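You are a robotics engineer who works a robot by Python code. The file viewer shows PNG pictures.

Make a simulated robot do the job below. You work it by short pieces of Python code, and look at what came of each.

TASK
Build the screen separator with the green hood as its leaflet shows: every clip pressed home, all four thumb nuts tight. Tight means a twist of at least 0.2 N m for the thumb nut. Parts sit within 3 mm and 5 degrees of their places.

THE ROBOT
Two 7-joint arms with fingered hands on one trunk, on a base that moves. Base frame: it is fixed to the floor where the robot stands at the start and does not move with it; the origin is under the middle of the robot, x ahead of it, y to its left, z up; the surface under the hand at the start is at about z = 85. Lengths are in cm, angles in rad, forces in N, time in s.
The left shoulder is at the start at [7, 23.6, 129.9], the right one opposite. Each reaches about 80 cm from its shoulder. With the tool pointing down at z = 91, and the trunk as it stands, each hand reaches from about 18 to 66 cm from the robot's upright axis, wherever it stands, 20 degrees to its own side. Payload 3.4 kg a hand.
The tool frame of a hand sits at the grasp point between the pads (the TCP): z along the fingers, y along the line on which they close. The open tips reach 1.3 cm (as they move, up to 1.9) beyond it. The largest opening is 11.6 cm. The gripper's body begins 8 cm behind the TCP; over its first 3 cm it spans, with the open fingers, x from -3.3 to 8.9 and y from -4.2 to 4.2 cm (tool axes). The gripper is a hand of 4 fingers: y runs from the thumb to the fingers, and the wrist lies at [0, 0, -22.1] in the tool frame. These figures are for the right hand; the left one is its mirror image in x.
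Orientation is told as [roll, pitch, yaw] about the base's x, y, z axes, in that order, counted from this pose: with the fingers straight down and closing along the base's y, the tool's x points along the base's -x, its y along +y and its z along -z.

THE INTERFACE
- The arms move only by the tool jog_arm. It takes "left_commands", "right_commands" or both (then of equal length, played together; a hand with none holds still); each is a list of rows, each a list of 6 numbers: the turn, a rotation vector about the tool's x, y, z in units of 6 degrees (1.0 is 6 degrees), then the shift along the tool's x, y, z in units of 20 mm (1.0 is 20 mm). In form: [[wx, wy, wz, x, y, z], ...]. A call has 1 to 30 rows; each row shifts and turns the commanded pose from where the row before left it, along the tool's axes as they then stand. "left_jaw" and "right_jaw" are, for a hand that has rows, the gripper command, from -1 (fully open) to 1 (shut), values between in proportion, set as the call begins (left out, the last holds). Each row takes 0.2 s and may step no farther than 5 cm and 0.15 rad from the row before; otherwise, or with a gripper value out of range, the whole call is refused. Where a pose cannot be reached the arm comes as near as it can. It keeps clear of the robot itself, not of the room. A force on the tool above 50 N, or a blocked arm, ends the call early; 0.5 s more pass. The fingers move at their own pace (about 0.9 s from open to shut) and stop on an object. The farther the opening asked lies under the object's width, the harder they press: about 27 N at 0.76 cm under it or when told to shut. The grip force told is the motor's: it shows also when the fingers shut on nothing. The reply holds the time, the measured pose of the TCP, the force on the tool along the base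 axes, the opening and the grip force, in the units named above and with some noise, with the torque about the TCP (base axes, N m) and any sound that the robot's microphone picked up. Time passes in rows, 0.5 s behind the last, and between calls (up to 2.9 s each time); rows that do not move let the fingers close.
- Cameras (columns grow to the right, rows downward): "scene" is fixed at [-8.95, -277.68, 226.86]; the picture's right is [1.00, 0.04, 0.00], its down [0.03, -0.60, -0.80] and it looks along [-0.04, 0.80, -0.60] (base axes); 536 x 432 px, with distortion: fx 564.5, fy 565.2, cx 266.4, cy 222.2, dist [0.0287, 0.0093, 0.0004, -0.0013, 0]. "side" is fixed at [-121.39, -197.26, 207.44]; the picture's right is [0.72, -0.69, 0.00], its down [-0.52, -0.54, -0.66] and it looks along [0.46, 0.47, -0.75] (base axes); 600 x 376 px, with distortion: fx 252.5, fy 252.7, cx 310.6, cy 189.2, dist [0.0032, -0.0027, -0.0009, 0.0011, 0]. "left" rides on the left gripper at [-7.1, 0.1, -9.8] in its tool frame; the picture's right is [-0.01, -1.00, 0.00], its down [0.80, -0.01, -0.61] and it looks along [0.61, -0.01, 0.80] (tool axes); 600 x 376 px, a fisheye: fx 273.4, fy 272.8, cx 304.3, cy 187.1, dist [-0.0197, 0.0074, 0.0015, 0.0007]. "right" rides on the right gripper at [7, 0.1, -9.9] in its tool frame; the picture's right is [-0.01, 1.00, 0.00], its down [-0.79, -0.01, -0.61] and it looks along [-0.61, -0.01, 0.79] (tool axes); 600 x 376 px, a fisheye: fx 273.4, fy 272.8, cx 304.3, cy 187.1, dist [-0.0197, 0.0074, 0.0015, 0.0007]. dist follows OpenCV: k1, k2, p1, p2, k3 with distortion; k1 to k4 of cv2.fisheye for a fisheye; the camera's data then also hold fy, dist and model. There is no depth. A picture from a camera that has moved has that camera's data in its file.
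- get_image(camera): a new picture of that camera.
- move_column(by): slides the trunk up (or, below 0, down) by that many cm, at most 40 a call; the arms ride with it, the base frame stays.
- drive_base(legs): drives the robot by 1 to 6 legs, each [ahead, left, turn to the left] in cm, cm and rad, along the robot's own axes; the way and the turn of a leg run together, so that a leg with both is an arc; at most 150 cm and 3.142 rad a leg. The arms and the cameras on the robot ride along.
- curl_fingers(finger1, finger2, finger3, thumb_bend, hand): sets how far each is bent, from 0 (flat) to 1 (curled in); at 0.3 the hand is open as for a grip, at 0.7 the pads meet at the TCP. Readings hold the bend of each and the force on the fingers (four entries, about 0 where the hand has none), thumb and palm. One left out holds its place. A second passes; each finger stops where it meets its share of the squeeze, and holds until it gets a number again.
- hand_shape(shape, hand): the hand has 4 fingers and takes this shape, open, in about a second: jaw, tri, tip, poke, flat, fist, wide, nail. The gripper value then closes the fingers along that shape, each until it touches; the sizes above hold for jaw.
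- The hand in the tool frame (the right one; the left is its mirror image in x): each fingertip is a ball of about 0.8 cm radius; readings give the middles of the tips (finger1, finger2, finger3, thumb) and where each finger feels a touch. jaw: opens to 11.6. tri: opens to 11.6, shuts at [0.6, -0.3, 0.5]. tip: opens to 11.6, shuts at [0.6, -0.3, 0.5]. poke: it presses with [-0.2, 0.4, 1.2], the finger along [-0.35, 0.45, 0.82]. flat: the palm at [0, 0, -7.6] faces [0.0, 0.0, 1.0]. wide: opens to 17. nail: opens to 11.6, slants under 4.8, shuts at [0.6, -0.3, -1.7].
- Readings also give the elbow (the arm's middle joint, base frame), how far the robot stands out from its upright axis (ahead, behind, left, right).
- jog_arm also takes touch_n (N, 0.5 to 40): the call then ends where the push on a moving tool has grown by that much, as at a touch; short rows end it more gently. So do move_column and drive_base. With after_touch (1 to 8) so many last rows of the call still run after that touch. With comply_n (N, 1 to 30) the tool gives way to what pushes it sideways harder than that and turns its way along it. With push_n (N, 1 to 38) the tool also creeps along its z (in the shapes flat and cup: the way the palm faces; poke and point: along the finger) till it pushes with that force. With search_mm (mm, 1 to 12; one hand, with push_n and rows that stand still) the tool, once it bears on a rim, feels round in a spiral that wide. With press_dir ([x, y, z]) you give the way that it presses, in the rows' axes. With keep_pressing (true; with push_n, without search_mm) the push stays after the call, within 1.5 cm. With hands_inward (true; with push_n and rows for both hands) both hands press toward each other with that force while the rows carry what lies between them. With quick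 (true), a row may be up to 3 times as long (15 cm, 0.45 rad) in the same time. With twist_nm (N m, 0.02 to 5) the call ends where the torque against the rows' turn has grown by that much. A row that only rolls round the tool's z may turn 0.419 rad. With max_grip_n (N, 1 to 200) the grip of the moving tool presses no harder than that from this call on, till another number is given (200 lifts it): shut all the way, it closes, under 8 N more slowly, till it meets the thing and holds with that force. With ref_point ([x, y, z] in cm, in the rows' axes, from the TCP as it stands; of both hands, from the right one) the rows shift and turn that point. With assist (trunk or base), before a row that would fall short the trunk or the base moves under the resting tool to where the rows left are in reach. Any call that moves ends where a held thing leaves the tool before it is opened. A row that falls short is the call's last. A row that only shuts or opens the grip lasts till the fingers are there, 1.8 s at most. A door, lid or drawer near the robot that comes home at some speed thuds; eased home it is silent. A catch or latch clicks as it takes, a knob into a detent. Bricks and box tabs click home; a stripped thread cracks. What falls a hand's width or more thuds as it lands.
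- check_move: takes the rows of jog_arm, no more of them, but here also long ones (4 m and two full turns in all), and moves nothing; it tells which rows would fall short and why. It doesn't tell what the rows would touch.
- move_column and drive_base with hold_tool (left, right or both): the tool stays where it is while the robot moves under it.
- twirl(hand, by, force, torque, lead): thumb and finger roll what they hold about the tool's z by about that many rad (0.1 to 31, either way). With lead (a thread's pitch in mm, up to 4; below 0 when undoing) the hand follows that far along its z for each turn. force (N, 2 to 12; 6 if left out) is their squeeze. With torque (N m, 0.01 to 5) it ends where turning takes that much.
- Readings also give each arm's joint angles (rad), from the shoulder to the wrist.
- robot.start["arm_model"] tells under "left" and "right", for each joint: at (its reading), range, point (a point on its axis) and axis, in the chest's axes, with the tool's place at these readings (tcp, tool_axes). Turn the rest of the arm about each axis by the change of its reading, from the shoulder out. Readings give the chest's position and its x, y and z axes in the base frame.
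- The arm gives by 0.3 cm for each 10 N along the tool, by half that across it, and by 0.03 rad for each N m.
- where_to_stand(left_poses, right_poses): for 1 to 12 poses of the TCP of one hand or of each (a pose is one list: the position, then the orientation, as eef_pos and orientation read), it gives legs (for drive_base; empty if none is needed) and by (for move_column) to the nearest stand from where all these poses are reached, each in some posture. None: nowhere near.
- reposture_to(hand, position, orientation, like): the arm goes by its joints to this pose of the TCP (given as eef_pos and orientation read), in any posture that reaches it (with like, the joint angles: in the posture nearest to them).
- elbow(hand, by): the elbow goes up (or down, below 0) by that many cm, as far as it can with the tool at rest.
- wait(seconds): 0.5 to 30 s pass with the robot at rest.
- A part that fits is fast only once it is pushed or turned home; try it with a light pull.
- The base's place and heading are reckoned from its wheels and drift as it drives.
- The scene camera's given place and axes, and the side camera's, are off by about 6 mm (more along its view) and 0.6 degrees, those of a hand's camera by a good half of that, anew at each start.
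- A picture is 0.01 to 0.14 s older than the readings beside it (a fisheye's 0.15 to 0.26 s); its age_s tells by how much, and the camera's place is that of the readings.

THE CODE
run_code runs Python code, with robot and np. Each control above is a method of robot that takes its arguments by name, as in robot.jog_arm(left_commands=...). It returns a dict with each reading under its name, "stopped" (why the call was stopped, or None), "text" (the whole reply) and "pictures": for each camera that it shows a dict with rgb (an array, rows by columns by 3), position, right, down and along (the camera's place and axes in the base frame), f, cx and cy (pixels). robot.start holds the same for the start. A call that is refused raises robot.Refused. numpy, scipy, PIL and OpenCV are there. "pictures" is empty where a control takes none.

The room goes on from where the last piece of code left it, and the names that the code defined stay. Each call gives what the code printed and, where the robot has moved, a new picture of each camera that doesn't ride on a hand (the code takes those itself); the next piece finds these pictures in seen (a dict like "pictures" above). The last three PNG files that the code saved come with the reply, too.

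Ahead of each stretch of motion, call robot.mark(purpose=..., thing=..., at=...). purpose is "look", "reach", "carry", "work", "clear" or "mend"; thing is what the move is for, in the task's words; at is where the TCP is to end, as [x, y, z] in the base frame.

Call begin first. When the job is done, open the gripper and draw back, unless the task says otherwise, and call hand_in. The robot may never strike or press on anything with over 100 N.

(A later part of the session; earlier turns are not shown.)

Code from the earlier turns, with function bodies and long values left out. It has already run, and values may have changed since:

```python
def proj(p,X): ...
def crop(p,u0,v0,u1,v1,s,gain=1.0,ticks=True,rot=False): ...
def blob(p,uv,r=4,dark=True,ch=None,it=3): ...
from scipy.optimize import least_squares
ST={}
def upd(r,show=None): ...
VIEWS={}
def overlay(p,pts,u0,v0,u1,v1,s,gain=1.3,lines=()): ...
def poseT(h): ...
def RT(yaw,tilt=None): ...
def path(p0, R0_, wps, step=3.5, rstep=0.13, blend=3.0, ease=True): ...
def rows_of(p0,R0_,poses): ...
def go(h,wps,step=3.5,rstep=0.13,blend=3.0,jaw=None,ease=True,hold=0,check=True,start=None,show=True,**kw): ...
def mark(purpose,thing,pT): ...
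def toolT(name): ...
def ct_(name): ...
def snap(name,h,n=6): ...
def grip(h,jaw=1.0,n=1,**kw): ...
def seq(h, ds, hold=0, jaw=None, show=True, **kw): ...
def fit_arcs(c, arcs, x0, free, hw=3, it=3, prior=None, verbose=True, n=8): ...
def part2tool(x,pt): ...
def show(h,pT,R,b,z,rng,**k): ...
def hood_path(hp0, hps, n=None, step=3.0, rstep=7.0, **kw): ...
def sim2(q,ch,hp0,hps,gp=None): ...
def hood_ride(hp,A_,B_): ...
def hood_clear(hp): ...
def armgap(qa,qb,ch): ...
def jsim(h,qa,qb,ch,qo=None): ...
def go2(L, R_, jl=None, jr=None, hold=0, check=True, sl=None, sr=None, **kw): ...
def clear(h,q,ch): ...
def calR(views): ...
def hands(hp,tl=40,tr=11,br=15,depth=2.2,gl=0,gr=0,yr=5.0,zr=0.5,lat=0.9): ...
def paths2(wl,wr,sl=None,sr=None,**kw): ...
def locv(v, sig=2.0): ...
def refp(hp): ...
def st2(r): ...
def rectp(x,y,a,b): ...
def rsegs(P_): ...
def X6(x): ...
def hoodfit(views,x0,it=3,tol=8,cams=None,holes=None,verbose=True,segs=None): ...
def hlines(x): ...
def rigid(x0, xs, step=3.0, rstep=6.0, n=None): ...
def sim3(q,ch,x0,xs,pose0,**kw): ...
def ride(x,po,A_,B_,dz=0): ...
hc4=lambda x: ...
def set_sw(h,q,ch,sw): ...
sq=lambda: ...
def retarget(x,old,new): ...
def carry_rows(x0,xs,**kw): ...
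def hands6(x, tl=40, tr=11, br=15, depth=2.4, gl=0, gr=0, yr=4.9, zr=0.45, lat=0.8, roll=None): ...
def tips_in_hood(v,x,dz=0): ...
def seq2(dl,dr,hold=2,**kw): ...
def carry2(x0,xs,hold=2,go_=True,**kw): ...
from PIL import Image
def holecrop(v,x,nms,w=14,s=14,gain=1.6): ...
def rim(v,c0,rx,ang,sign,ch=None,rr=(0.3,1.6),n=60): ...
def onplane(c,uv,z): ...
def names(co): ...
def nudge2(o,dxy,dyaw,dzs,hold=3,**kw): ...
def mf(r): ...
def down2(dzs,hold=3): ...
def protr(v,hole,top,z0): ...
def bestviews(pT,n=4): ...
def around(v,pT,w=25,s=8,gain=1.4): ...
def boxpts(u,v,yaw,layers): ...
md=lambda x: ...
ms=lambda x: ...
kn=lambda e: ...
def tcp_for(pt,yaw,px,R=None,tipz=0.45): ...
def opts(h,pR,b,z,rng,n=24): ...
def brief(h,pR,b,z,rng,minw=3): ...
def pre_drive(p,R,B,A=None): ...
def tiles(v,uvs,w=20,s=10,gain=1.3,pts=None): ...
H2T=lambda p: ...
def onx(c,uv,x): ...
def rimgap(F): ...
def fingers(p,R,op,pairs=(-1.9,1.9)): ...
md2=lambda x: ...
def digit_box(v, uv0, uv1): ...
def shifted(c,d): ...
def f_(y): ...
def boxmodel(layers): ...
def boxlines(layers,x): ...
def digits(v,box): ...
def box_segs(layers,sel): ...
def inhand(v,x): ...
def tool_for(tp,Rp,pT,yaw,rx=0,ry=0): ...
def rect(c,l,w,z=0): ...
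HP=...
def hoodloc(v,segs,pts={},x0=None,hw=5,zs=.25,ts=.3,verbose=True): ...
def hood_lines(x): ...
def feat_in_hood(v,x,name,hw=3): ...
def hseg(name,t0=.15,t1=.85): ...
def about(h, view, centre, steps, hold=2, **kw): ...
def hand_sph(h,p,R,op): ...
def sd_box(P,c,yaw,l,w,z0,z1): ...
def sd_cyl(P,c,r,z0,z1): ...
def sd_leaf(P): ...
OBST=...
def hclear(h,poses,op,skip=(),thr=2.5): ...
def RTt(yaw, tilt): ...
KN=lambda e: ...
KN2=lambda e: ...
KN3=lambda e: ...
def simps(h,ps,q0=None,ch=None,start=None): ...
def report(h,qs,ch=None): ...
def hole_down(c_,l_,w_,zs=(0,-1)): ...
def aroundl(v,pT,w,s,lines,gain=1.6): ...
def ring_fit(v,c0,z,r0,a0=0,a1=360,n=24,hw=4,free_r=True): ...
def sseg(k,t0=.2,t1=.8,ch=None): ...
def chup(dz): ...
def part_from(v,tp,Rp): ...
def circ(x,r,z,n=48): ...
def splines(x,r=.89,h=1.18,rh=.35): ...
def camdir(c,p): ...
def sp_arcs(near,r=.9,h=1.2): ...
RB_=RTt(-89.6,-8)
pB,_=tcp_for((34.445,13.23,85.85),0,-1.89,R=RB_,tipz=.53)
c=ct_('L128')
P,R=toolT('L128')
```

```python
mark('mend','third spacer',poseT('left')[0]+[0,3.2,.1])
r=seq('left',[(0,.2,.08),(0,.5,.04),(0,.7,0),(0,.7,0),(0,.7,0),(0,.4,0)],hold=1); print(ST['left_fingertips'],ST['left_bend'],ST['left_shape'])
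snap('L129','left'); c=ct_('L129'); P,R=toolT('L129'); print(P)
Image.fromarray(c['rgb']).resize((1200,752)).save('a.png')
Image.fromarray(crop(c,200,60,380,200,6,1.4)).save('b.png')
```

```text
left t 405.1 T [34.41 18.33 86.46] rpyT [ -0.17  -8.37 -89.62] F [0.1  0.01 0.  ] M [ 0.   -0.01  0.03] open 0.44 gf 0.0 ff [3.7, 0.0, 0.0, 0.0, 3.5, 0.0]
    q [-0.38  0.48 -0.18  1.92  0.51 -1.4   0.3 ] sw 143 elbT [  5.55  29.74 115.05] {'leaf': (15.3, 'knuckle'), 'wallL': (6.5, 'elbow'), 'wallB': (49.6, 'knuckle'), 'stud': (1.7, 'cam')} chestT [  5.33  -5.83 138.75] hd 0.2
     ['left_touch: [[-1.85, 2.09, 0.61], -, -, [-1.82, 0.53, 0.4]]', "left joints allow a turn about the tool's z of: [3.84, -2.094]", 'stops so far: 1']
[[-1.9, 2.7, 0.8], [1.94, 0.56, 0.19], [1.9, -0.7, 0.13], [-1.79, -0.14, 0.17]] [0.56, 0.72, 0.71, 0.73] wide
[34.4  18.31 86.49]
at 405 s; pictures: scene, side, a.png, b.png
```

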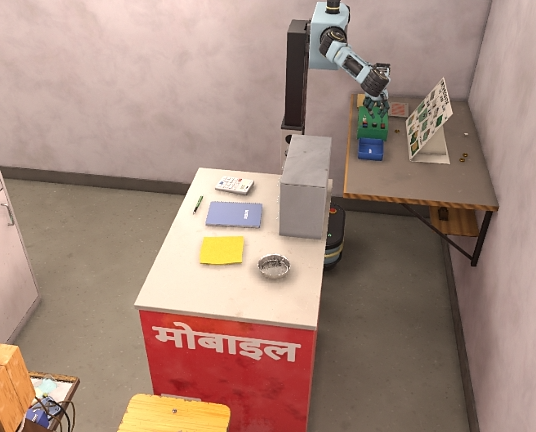

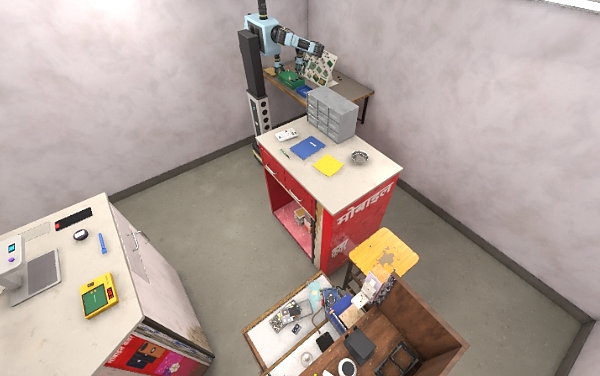

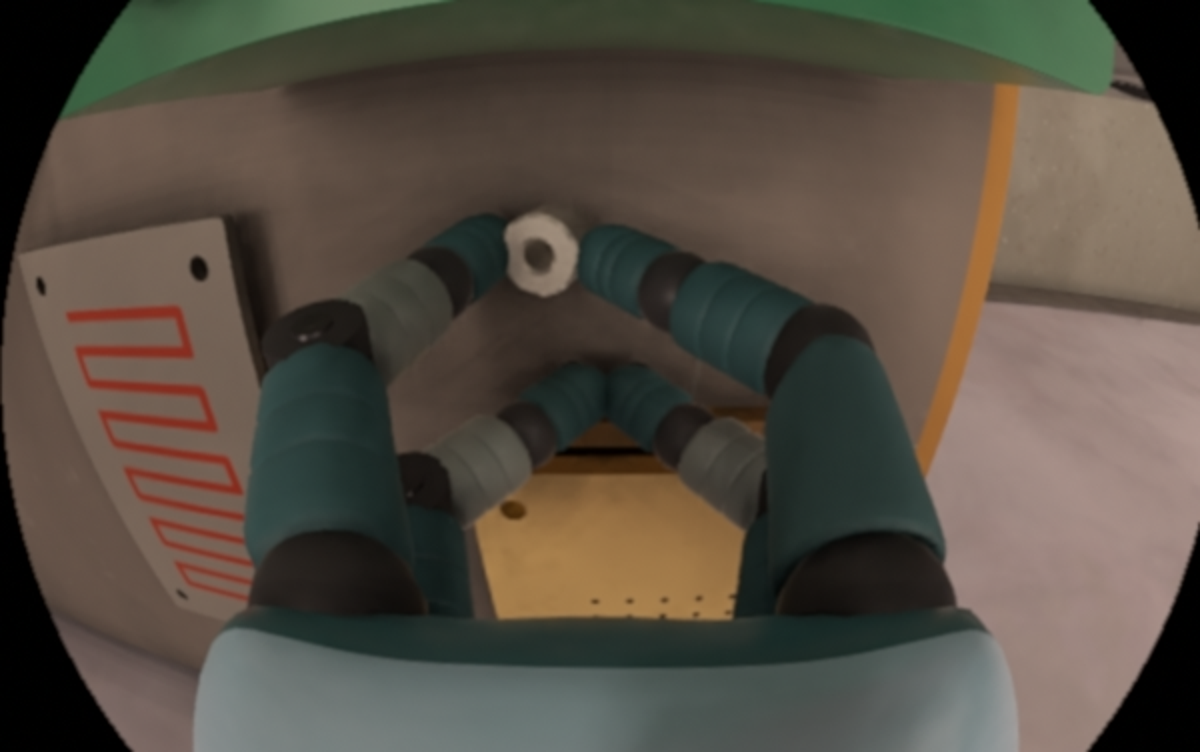

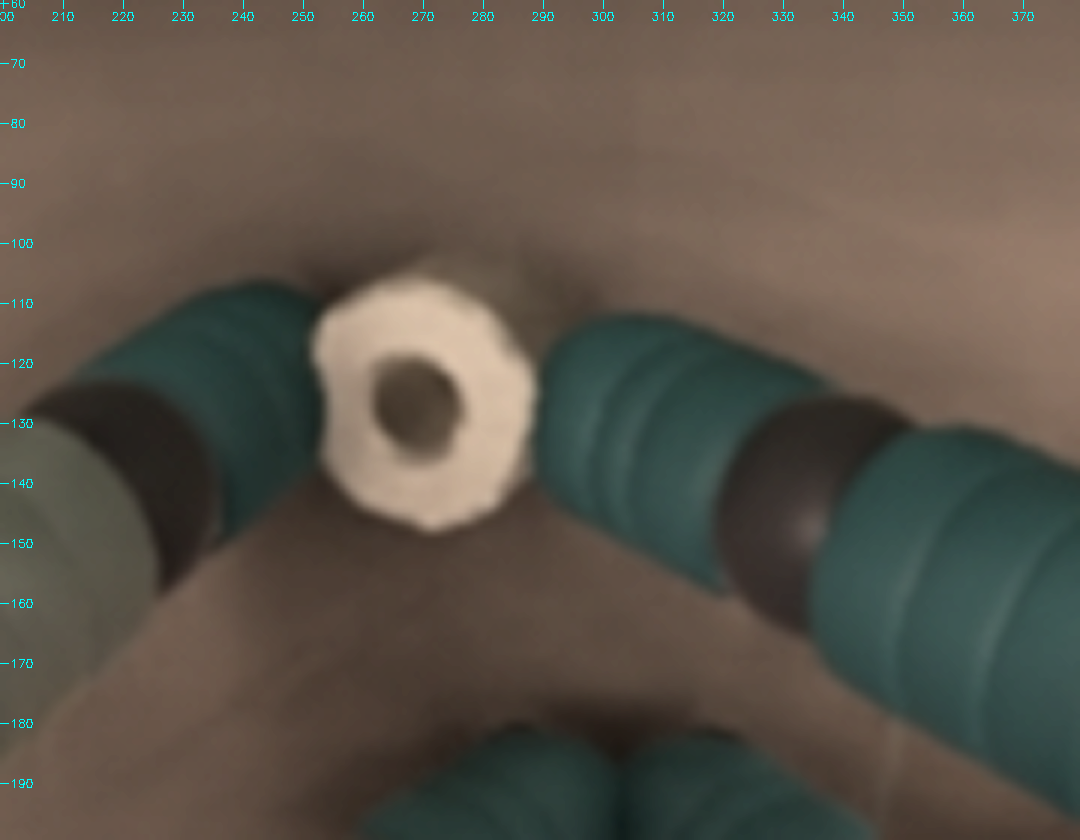

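```python
c7=ct_('L127')
for uv,z in (((262,171),85.05),((375,171.5),85.05),((261,174.5),85.85),((261,186.5),85.85),((396,186.5),85.85),((246,191),85.9),((243.5,196.5),86.5),((395,212.3),86.5)): print(uv,onplane(c7,uv,z).round(2))
# gold plate holes
obs={'gBR':{'L119':(455.5,39),'L120':(517.5,21),'L124':(283,227),'L128':(262,295),'L129':(256.5,255)},'gFR':{'L119':(522.5,114),'L120':(575,116),'L127':(395.5,212.5),'R119':(308,286),'R120':(307.3,290)},'gBL':{'L119':(327,207),'L124':(256,291.5)},'gFL':{'L124':(309.5,301.5)}}
for k,o in obs.items():
    for v in o: o[v]=blob(ct_(v),o[v],r=6 if v in('L119','L120','L127','L128','L129') else 3.5)
    if len(o)>1:
        s=least_squares(lambda X:np.concatenate([proj(ct_(v),X)-uv for v,uv in o.items()]),[33,25,86.5]); print(k,s.x.round(2),s.fun.round(1))
    print('   ',{v:onplane(ct_(v),uv,86.5)[:2].round(2).tolist() for v,uv in o.items()})
```

```text
(262, 171) [37.09 21.26 85.05]
(375, 171.5) [29.54 21.17 85.05]
(261, 174.5) [37.04 21.14 85.85]
(261, 186.5) [37.09 22.   85.85]
(396, 186.5) [28.15 21.87 85.85]
(246, 191) [38.1  22.33 85.9 ]
(243.5, 196.5) [38.16 22.4  86.5 ]
(395, 212.3) [28.12 23.51 86.5 ]
gBR [36.93 23.64 86.52] [-1.  -0.1  1.1  0.6  0.3  0.3 -0.8 -1.7  0.1  0.8]
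    {'L119': [36.86, 23.58], 'L120': [36.98, 23.66], 'L124': [36.97, 23.62], 'L128': [36.9, 23.84], 'L129': [36.93, 23.59]}
gFR [28.12 23.45 86.52] [-1.1 -0.2  0.8  0.7 -0.2 -0.8  0.   0.1  0.1  0.6]
    {'L119': [27.98, 23.38], 'L120': [28.22, 23.48], 'L127': [28.09, 23.53], 'R119': [28.12, 23.47], 'R120': [28.16, 23.31]}
gBL [36.63 38.64 86.82] [-0.2 -0.2  0.4  0.5]
    {'L119': [36.43, 38.87], 'L124': [36.64, 39.07]}
    {'L124': [27.8, 38.87]}
at 405 s; pictures: none, as the robot has not moved
```

```python
RB_=RT(-89.6); pB,_=tcp_for((35.45,16.35,86.0),0,-1.89,R=RB_,tipz=.5); print(pB)
Lp=[(P+[0,0,.25],R),(P+[0,0,.6],R),(P+[0,0,1.2],R),(P+[.1,0,1.7],RTt(-89.6,-6)),(P+[.6,0,1.9],RTt(-89.6,-3)),(pB+[0,0,1.7],RB_)]
mark('mend','third spacer',pB)
r=go2(Lp,None,jl=1-2*4.4/17,hold=2,sl=(P,R))
snap('L130','left'); c=ct_('L130'); P,R=toolT('L130'); print(P)
Image.fromarray(c['rgb']).resize((1200,752)).save('a.png')
```

```text
[35.44 18.24 86.5 ]
left t 406.9 T [35.51 18.28 88.31] rpyT [ -0.23   0.06 -89.67] F [-0.21  0.88 -0.9 ] M [-0.04  0.05  0.  ] open 4.41 gf 0.0 ff [0.0, 0.0, 0.0, 0.1, 0.0, 0.0]
    q [-0.31  0.47 -0.27  1.97  0.34 -1.53  0.42] sw 148 elbT [  7.14  29.28 114.38] {'leaf': (14.8, 'knuckle'), 'wallL': (7.0, 'elbow'), 'wallB': (48.5, 'knuckle'), 'stud': (2.8, 'cam')} chestT [  5.33  -5.84 138.75] hd 0.2
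right t 406.9 T [ 35.96 -17.05 102.05] rpyT [ -0.11   0.23 110.  ] F [-0.17  0.58 -0.1 ] M [-0.01 -0.02 -0.01] open 2.65 gf 0.0 ff [0.0, 0.1, 0.1, 0.1, 0.0, 0.0]
    q [ 1.19  0.78 -1.74  2.24 -2.06  1.42  1.18] sw 97 elbT [ 31.85 -46.8  130.48] {'leaf': (20.3, 'knuckle'), 'wallL': (55.3, 'knuckle'), 'wallB': (47.7, 'knuckle'), 'stud': (10.5, 'tip')} chestT [  5.33  -5.84 138.75] hd 0.2
     ['left_mean force: [-0.16, -0.26, -0.2]', 'right_mean force: [0.08, -0.17, 0.16]', "left joints allow a turn about the tool's z of: [4.014, -1.92]", 'stops so far: 1']
[35.49 18.32 88.24]
at 407 s; pictures: scene, side, a.png
```

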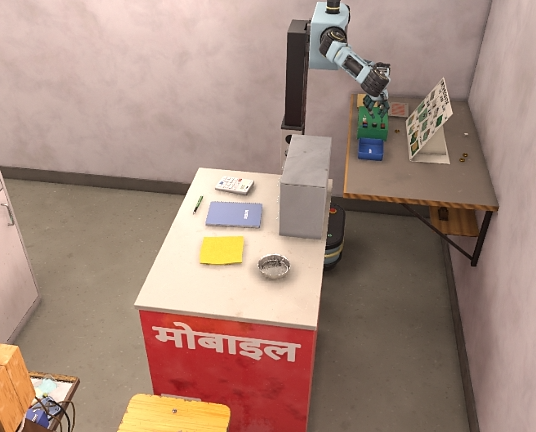

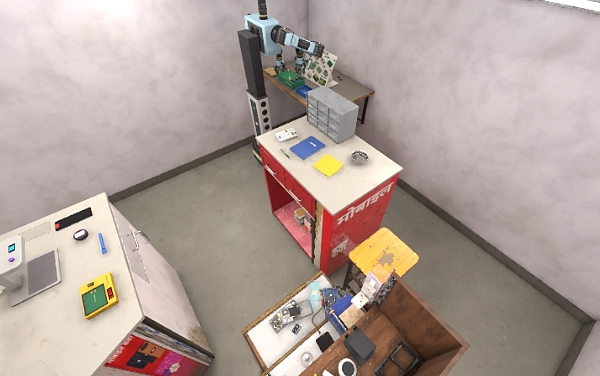

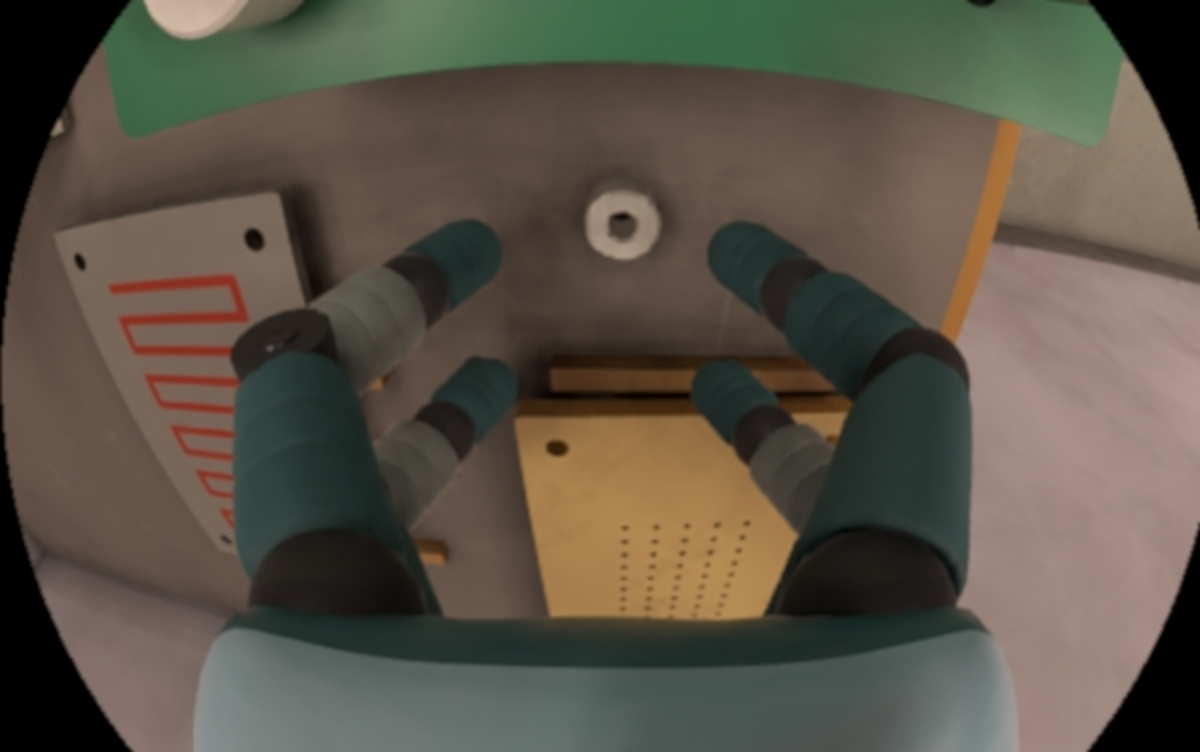

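```python
u=onplane(c,(311,112),86.28)
y2,_=ring_fit('L130',u[:2],86.28,.89,hw=3); print(y2)
pB,_=tcp_for((y2[0],y2[1],85.93),0,-1.89,R=RB_,tipz=.5); print(pB)
mark('reach','third spacer',pB)
r=go('left',[(pB+[0,0,1.0],RB_),(pB,RB_)],step=.7,blend=.4,hold=2,start=(P,R),jaw=1-2*2.7/17,touch_n=2.5)
snap('L131','left'); c=ct_('L131'); P,R=toolT('L131'); print(P)
y2,_=ring_fit('L131',y2[:2],86.28,.89,hw=3); print(y2, R.T@(np.r_[y2[:2],86.28]-P), VIEWS['L131']['tips'])
Image.fromarray(around('L131',np.r_[y2[:2],86.28],60,8,gain=1.2)).save('a.png')
```

```text
[35.11 16.4   0.89]
[35.1  18.29 86.43]
left t 408.4 T [34.99 18.28 86.37] rpyT [ -0.23   0.06 -89.67] F [-0.96 -0.42  0.6 ] M [ 0.   -0.03  0.01] open 2.79 gf 0.2 ff [0.2, 0.1, 0.0, 0.1, 0.0, 0.0]
    q [-0.31  0.46 -0.29  1.92  0.32 -1.48  0.41] sw 148 elbT [  7.24  29.04 114.32] {'leaf': (14.3, 'knuckle'), 'wallL': (7.3, 'elbow'), 'wallB': (48.9, 'knuckle'), 'stud': (1.4, 'cam')} chestT [  5.33  -5.84 138.75] hd 0.2
     ['left_mean force: [-0.27, -0.09, 0.02]', 'right_mean force: [0.05, -0.11, -0.01]', "left joints allow a turn about the tool's z of: [4.014, -1.92]", 'stops so far: 1']
[35.   18.28 86.31]
[35.01 16.36  0.89] [-1.91  0.    0.03] [[-1.91  2.12  0.54]
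 [ 1.87  2.12  0.47]
 [ 1.94 -2.21  0.55]
 [-1.93 -2.23  0.37]]
at 408 s; pictures: scene, side, a.png
```

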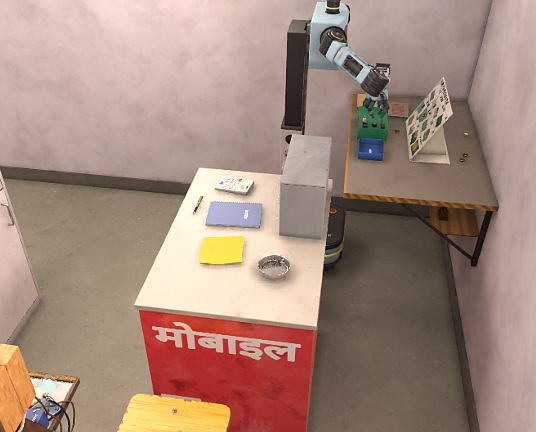

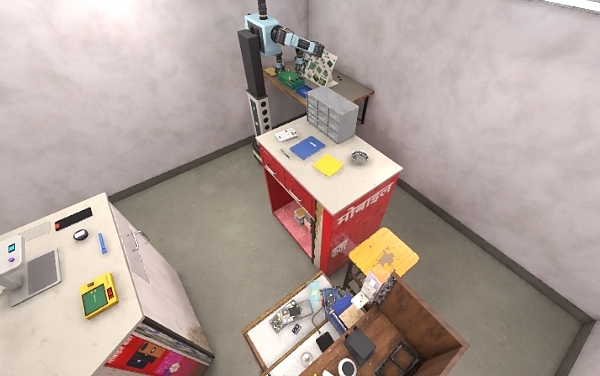

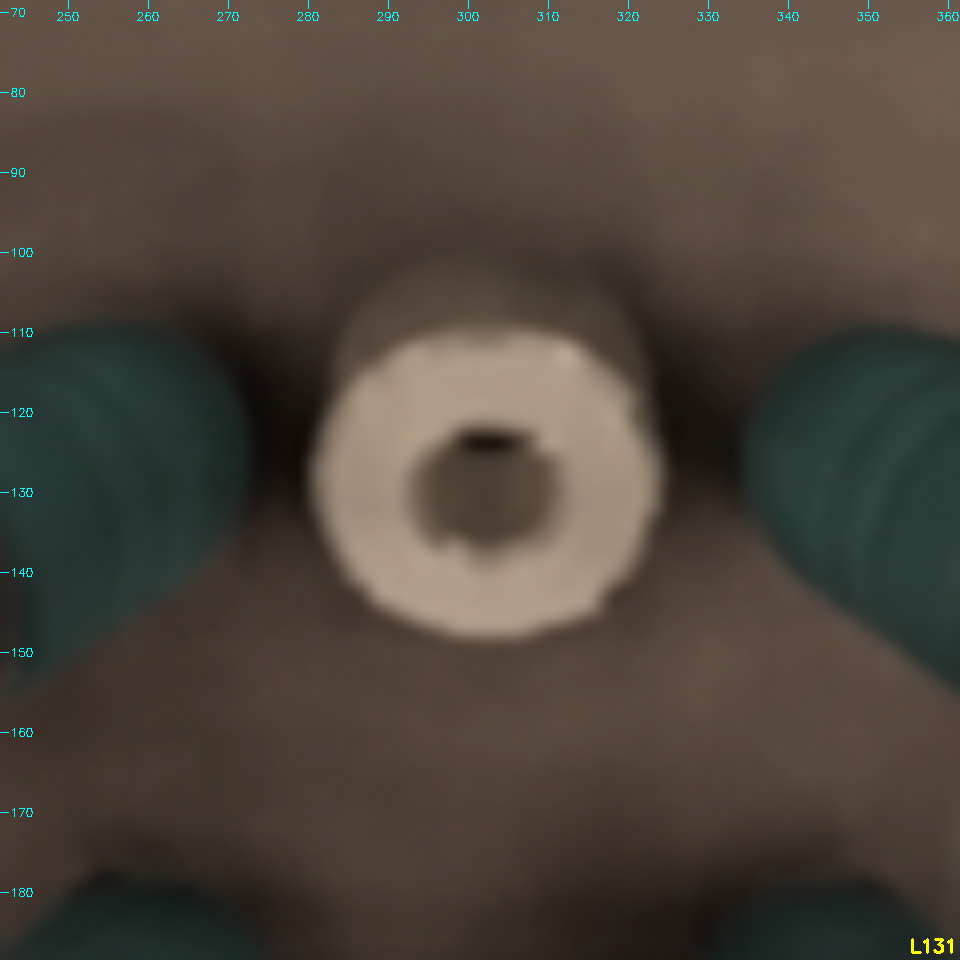

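```python
r=grip('left',1-2*0.62/17,n=2,max_grip_n=27)
snap('L132','left'); c=ct_('L132'); P,R=toolT('L132')
xs0=np.r_[P+R@[-1.91,0,.03],0,0,0]
xs,_=fit_arcs(c,sp_arcs(camdir(c,xs0[:3])),xs0,[0,1],hw=3); SPB_IN=R.T@(xs[:3]-P); print(SPB_IN)
xs2,_=fit_arcs(c,sp_arcs(camdir(c,xs0[:3])),xs,[0,1,2],hw=2); print(R.T@(xs2[:3]-P))
Image.fromarray(overlay(c,{},265,90,340,160,12,gain=1.2,lines=splines(xs,.9,1.2))).save('a.png')
OBST.pop('spB',None)
RS=RT(-89.6); stud=H2T(HP['sFLt'])+[.1,-.1,0]; pS=stud+[0,0,1.2+.9]-RS@SPB_IN; print(pS)
wl=[(P+[0,0,5],R),(pS+[2,4.5,.6],RS),(pS+[0,1,.4],RS),(pS,RS)]
Lp=path(P,R,wl,step=3.0,blend=2); ql=simps('left',Lp,start=(P,R)); report('left',ql); print(np.array(ql)[:,5].round(2),hclear('left',Lp[2:],1.3))
print(robot.check_move(left_commands=rows_of(P,R,Lp))['text'][:400])
```

```text
left t 409.5 T [34.99 18.28 86.36] rpyT [ -0.23  -0.   -89.67] F [ 0.14  0.52 -0.5 ] M [-0.01  0.01  0.  ] open 1.65 gf 27.0 ff [23.7, 0.0, 0.0, 0.0, 23.6, 0.0]
    q [-0.31  0.46 -0.29  1.92  0.32 -1.48  0.41] sw 148 elbT [  7.24  29.04 114.32] {'leaf': (14.4, 'knuckle'), 'wallL': (7.3, 'elbow'), 'wallB': (48.9, 'knuckle'), 'stud': (1.4, 'cam')} chestT [  5.33  -5.84 138.75] hd 0.2
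     ['left_mean force: [0.05, -0.17, 0.11]', 'left_touch: [[-1.96, 0.8, 0.22], -, -, [-1.89, -0.88, 0.35]]', 'right_mean force: [-0.18, 0.04, 0.06]', "left joints allow a turn about the tool's z of: [4.014, -1.92]", 'stops so far: 1']
    tips [[-1.86, 1.31, 0.31], [1.88, 0.55, 0.04], [1.96, -0.44, 0.01], [-1.9, -1.23, 0.36]]
fit [35.009, 16.482, 86.273, 0.0, 0.0, 0.0] res [0.32, 1.33, 0.61, 0.33, 0.09] sd [0.36, 0.06, 0.12, 0.35, 0.32]
[-1.8   0.    0.03]
fit [35.01, 16.376, 86.505, 0.0, 0.0, 0.0] res [0.32, 1.23, 0.56, -0.17, -0.36] sd [0.35, 0.07, 0.08, 0.33, 0.32]
[-1.91  0.   -0.2 ]
[31.02 12.06 97.85]
left [-0.35, 0.44, -0.39, 2.37, 0.25, -1.86, 0.61] sw 161 {'wallL': (6.2, 'elbow'), 'leaf': (14.9, 'knuckle')} margin 0.13 j4 minq2 0.44 minq4 1.97
[-1.52 -1.61 -1.69 -1.78 -1.84 -1.86 -1.86] {'sFL': 1.17}
every row is in reach
left fingertips at the last pose, as now bent (base frame): [[33.2, 7.1, 97.6], [32.8, 11.0, 97.9], [31.8, 11.1, 97.9], [30.6, 7.4, 97.6]]
at 410 s; pictures: scene, side, a.png
```

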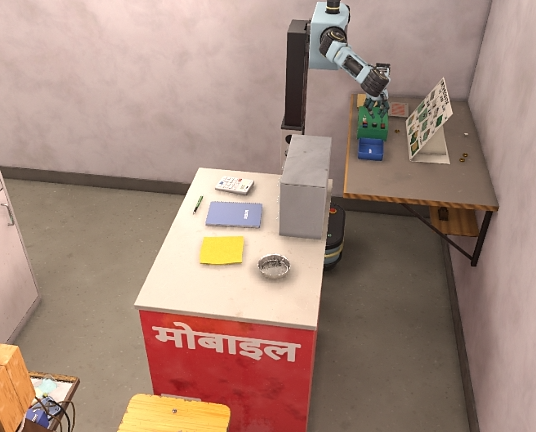

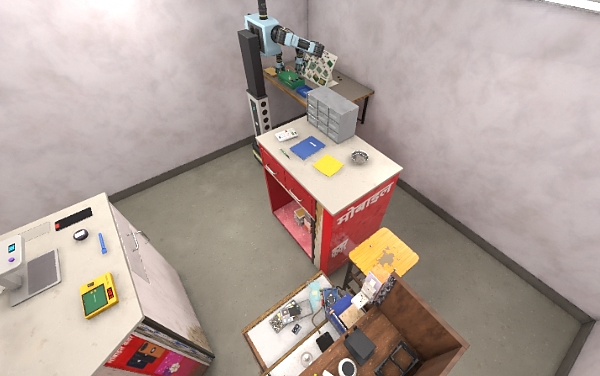

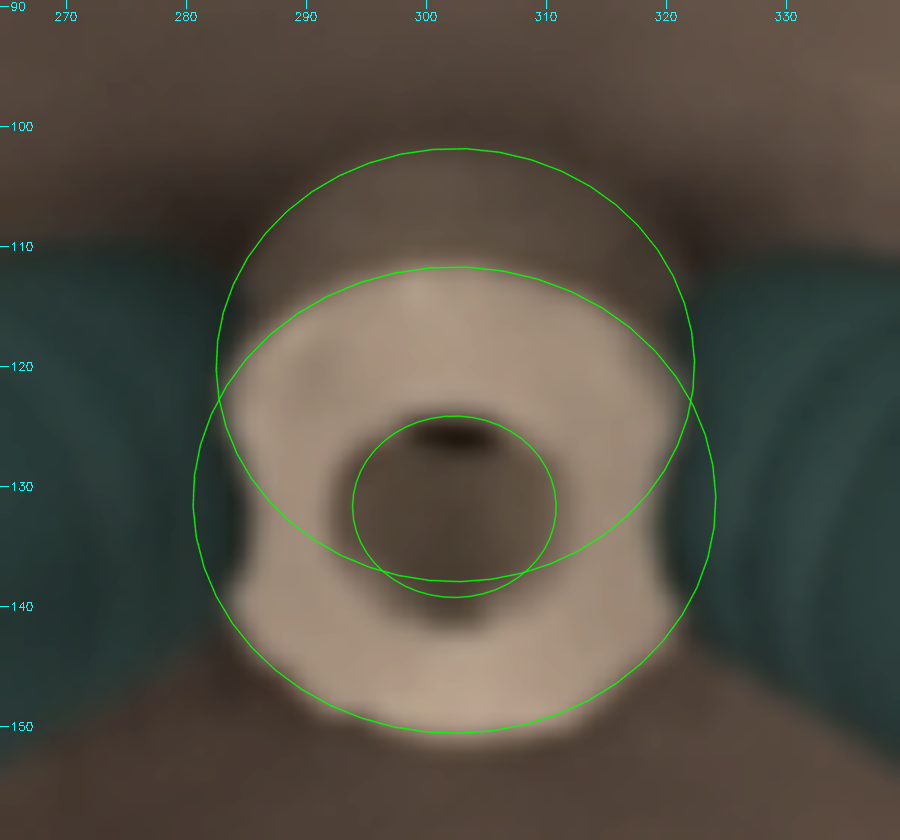

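```python
SPB_IN=np.array([-1.88,0,-.13])
pS=stud+[0,0,1.2+.85]-RS@SPB_IN
wl=[(P+[0,0,5],R),(pS+[2,4.5,.6],RS),(pS+[0,1,.4],RS),(pS,RS)]
mark('carry','third spacer',pS-[0,0,4.55])
r=go('left',wl,step=3.0,blend=2,hold=2,start=(P,R))
snap('L133','left'); c=ct_('L133'); P,R=toolT('L133')
xs0=np.r_[P+R@SPB_IN,0,0,0]
pts={k:H2T(HP[k])+[.1,-.1,0] for k in ('oBL','sBLt','oFL','sFLt')}
print({k:proj(c,p).round(1).tolist() for k,p in pts.items()})
Image.fromarray(c['rgb']).resize((1200,752)).save('a.png')
Image.fromarray(overlay(c,pts,265,65,340,160,10,gain=1.3,lines=splines(xs0,.9,1.2))).save('b.png')
Image.fromarray(overlay(c,pts,110,60,200,150,9,gain=1.3)).save('c.png')
```

```text
left t 411.5 T [31.12 12.17 97.64] rpyT [  0.17   0.   -89.56] F [ 0.11 -0.89 -0.2 ] M [ 0.01  0.01 -0.01] open 1.65 gf 27.5 ff [23.8, 0.0, 0.0, 0.0, 23.7, 0.1]
    q [-0.36  0.44 -0.39  2.37  0.25 -1.84  0.61] sw 161 elbT [  5.55  28.56 114.54] {'leaf': (22.6, 'knuckle'), 'wallL': (8.0, 'elbow'), 'wallB': (53.0, 'knuckle'), 'stud': (1.7, 'tip')} chestT [  5.34  -5.86 138.75] hd 0.2
     ['left_mean force: [0.47, -0.44, -0.04]', 'left_touch: [[-1.85, 0.84, 0.3], -, -, [-1.89, -0.88, 0.22]]', 'right_mean force: [-0.18, 0.04, -0.42]', "left joints allow a turn about the tool's z of: [4.363, -1.571]", 'stops so far: 1']
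{'oBL': [168.9, 97.1], 'sBLt': [141.8, 120.0], 'oFL': [303.9, 90.6], 'sFLt': [303.9, 112.8]}
at 411 s; pictures: scene, side, a.png, b.png, c.png
```

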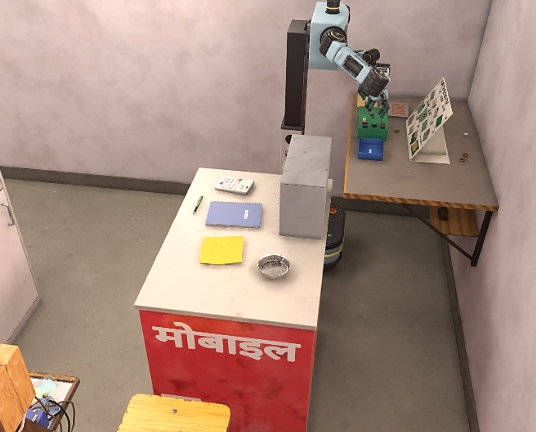

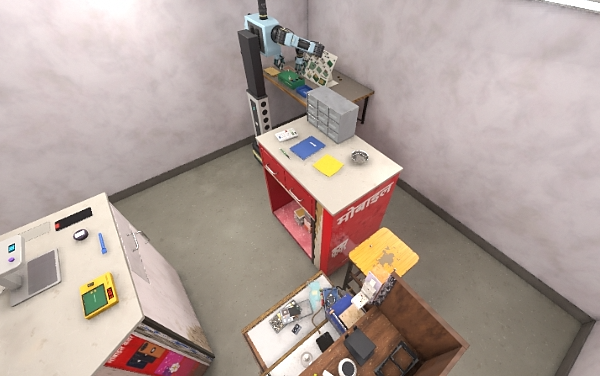

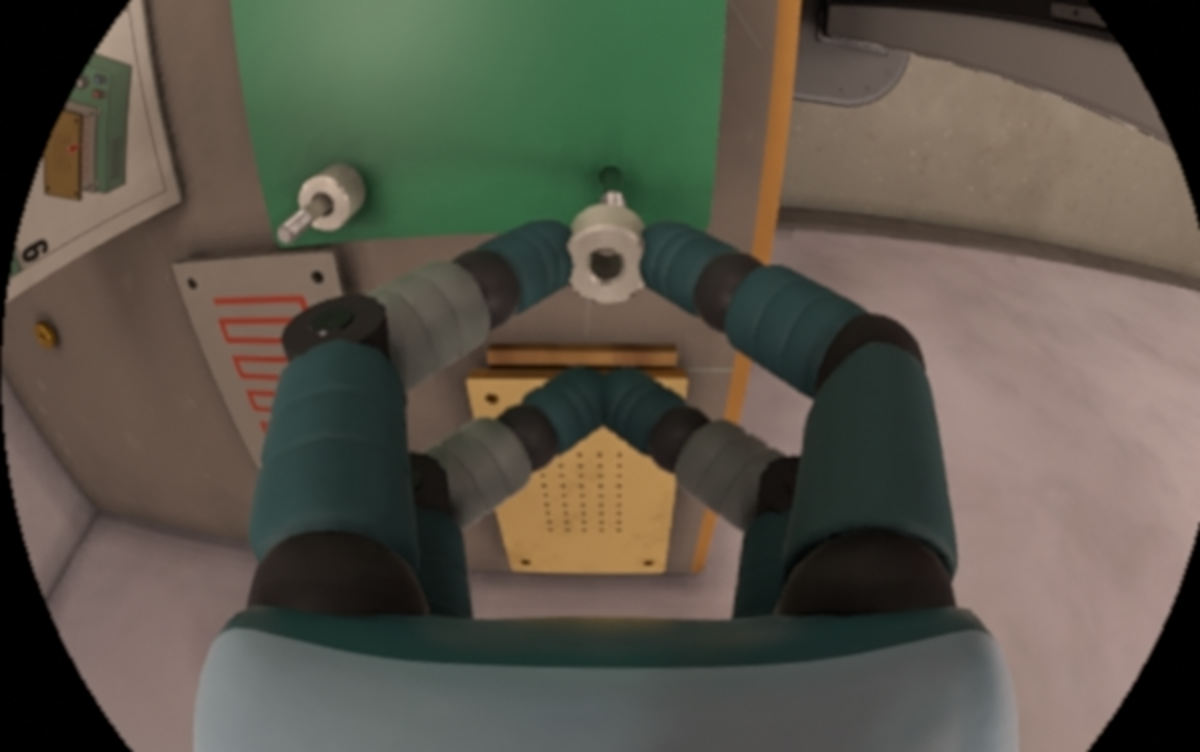

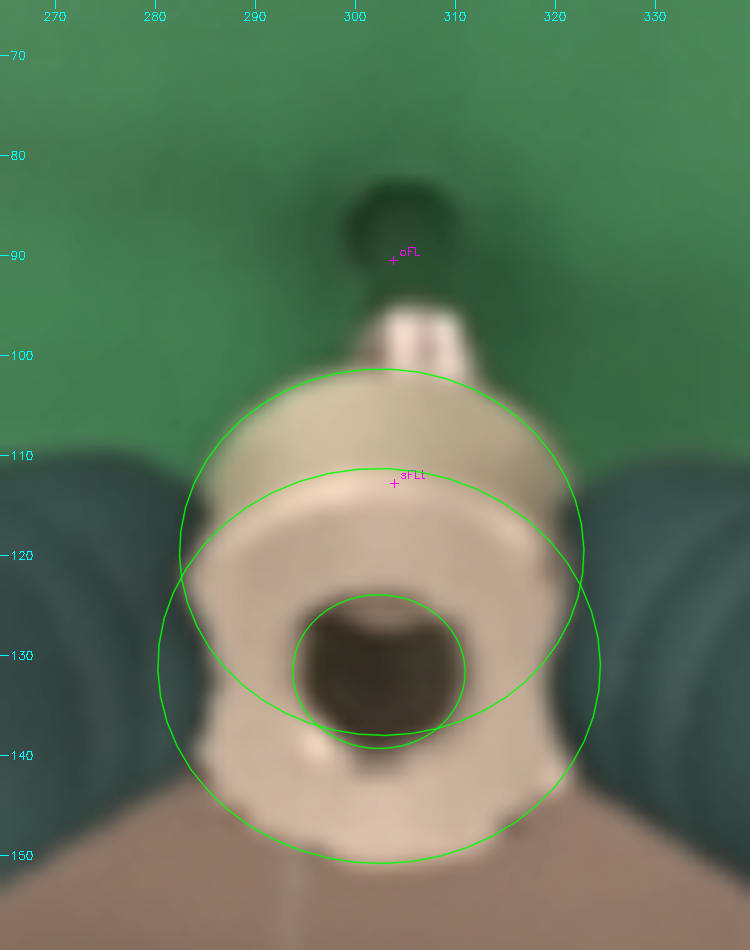

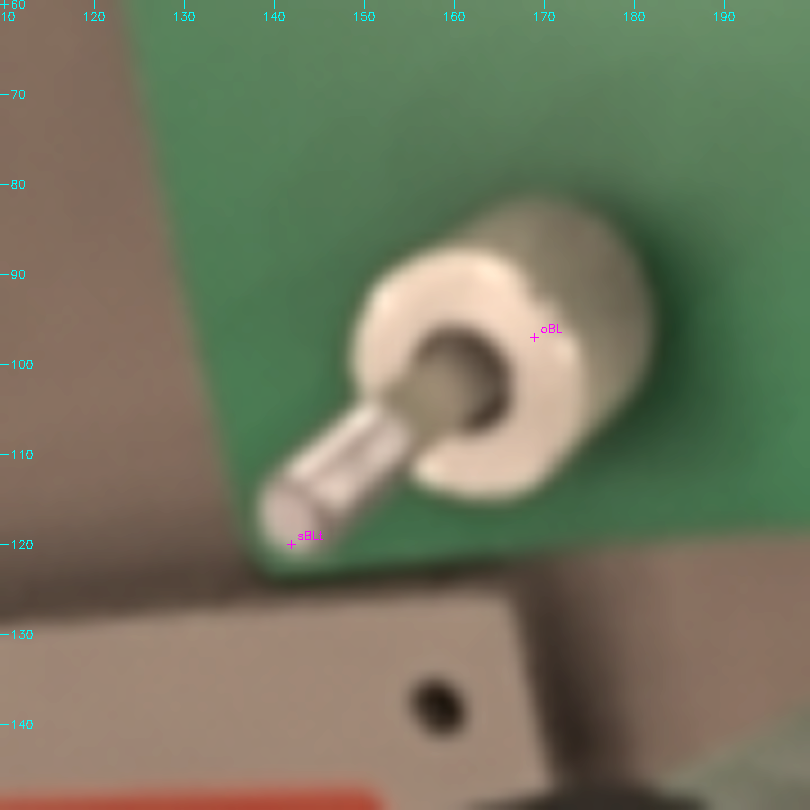

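```python
xh=hoodloc('L133',[('back',.03,.4),('left',.65,.95),('front',.03,.4)],pts={'sBLt':(141.8,117.3),'oFL':(304.6,87.8)},hw=4)
s_top=part2tool(xh,HP['sFLt']); print(s_top)
def thread_fit(c,s_top,uv):
    # uv: middle of the thread's lower rim nearest the camera
    d=c['position']-s_top; d[2]=0; d/=np.linalg.norm(d)
    return onplane(c,uv,s_top[2]-1.2)-.3*d+[0,0,1.2]
s2=thread_fit(c,s_top,(305.7,94.8)); print(s2)
xs,_=fit_arcs(c,sp_arcs(camdir(c,xs0[:3]))  ,xs0,[0,1],hw=2); print(R.T@(xs[:3]-P), s2-xs[:3]+[0,0,1.2])
Image.fromarray(overlay(c,{'t':s_top},265,65,340,160,10,gain=1.3,lines=splines(xs,.9,1.2)+[circ(np.r_[s2,0,0,0],.3,-1.2),circ(np.r_[s2,0,0,0],.3,0)])).save('b.png')
```

```text
L133 hood [35.47, 2.43, 92.01, 0.02, 0.18, -89.49] d [0.1, -0.26, -0.02, 0.02, 0.18, 0.31] seg [-0.0, -0.2, -0.0] pts [-0.0, 0.3, -0.0, -0.0]
[30.99 10.07 95.72]
[30.95 10.03 95.72]
fit [31.067, 10.247, 97.827, 0.0, 0.0, 0.0] res [0.22, -0.36, -0.26, 0.03, -0.07] sd [0.43, 0.14, 0.09, 0.46, 0.57]
[-1.89 -0.02 -0.13] [-0.12 -0.22 -0.9 ]
at 411 s; pictures: b.png
```

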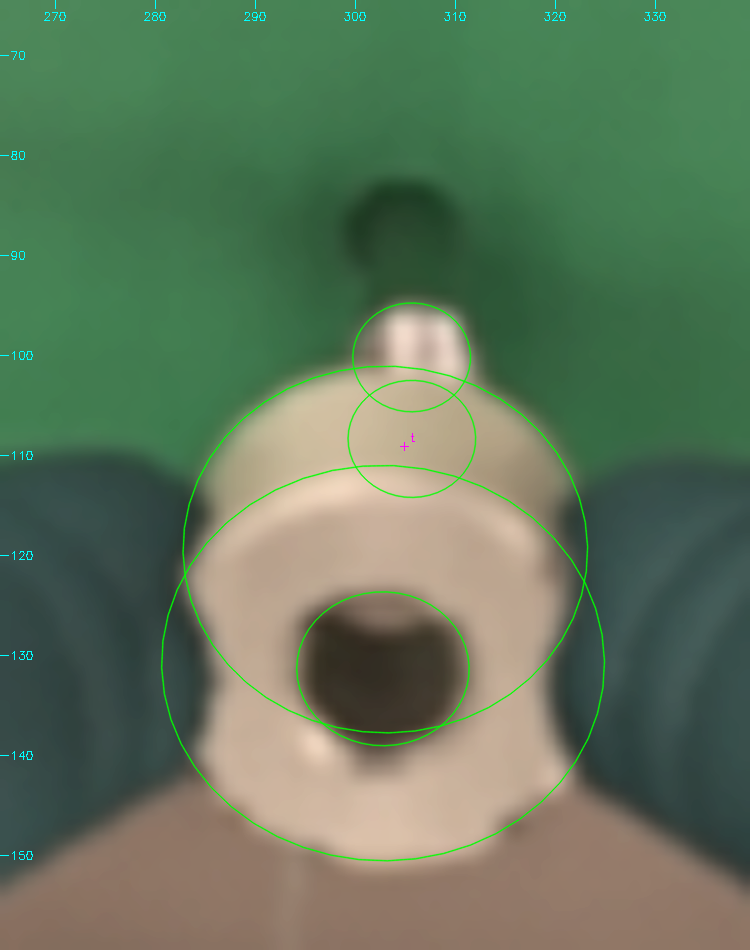

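```python
r=seq('left',[(-0.08,-0.15,-.2),(-.03,-.05,-.25),(0,0,-.2),(0,0,-.15),(0,0,-.15),(0,0,-.2),(0,0,-.3)]+[(0,0,-.45)]*6+[(0,0,-.2),(0,0,-.15),(0,0,-.15),(0,0,-.15),(0,0,-.1)],hold=1,touch_n=3)
snap('L134','left'); c=ct_('L134'); P,R=toolT('L134'); print(P)
Image.fromarray(crop(c,240,60,370,200,6,1.3)).save('a.png')
```

```text
left t 415.2 T [30.91 12.1  93.29] rpyT [  0.23  -0.11 -89.56] F [0.1  0.82 1.4 ] M [-0.02 -0.03  0.04] open 1.65 gf 26.8 ff [25.6, 0.0, 0.0, 0.0, 24.2, 0.1]
    q [-0.39  0.44 -0.41  2.24  0.21 -1.69  0.59] sw 161 elbT [  4.96  28.24 114.5 ] {'leaf': (20.6, 'knuckle'), 'wallL': (8.0, 'elbow'), 'wallB': (53.2, 'knuckle'), 'stud': (1.0, 'tip')} chestT [  5.31  -5.85 138.75] hd 0.2
    STOPPED: stopped in row 16 (left hand): the force on the tool changed by as much as was asked; the commanded pose now lies on the row's line, as far along as the tool got
     ['left_touch: [[-1.86, 0.86, 0.38], -, -, [-1.98, -0.99, 0.33]]', "left joints allow a turn about the tool's z of: [4.363, -1.571]", 'stops so far: 1', "stopped in row 16 (left hand): the force on the tool changed by as much as was asked; the commanded pose now lies on the row's line, as far along as the tool got"]
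[30.91 11.98 93.3 ]
at 415 s; pictures: scene, side, a.png
```

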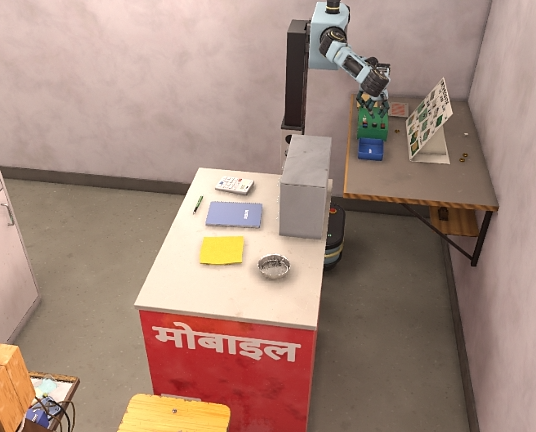

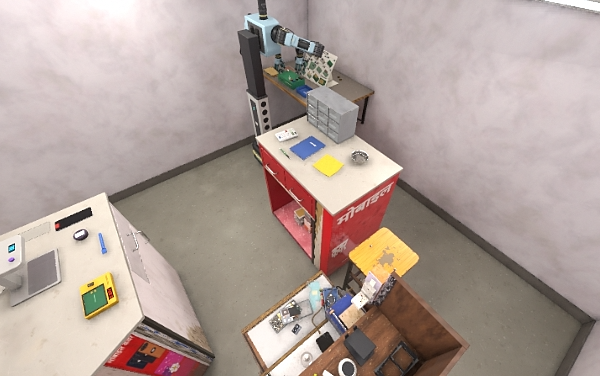

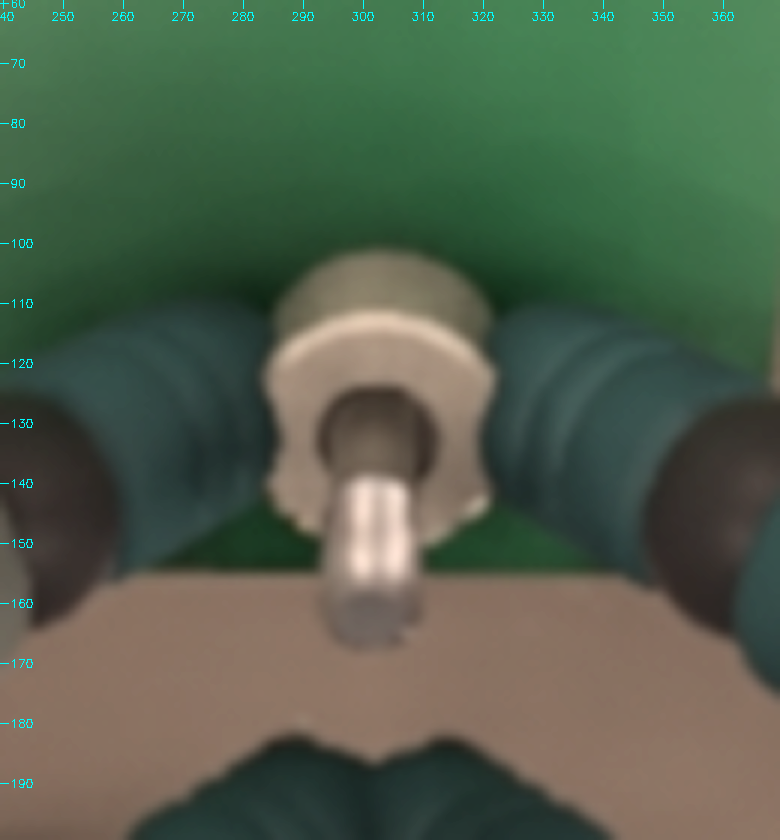

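```python
OBST['spFL']=('c',H2T(HP['oFL'])[:2],.9,92,93.25)
print(ST['stands out'], ST['trunk travel left (down, up)'])
```

```text
[37.3, 26.3, 41.3, 47.3] [-89.5, 4.5]
at 415 s; pictures: none, as the robot has not moved
```

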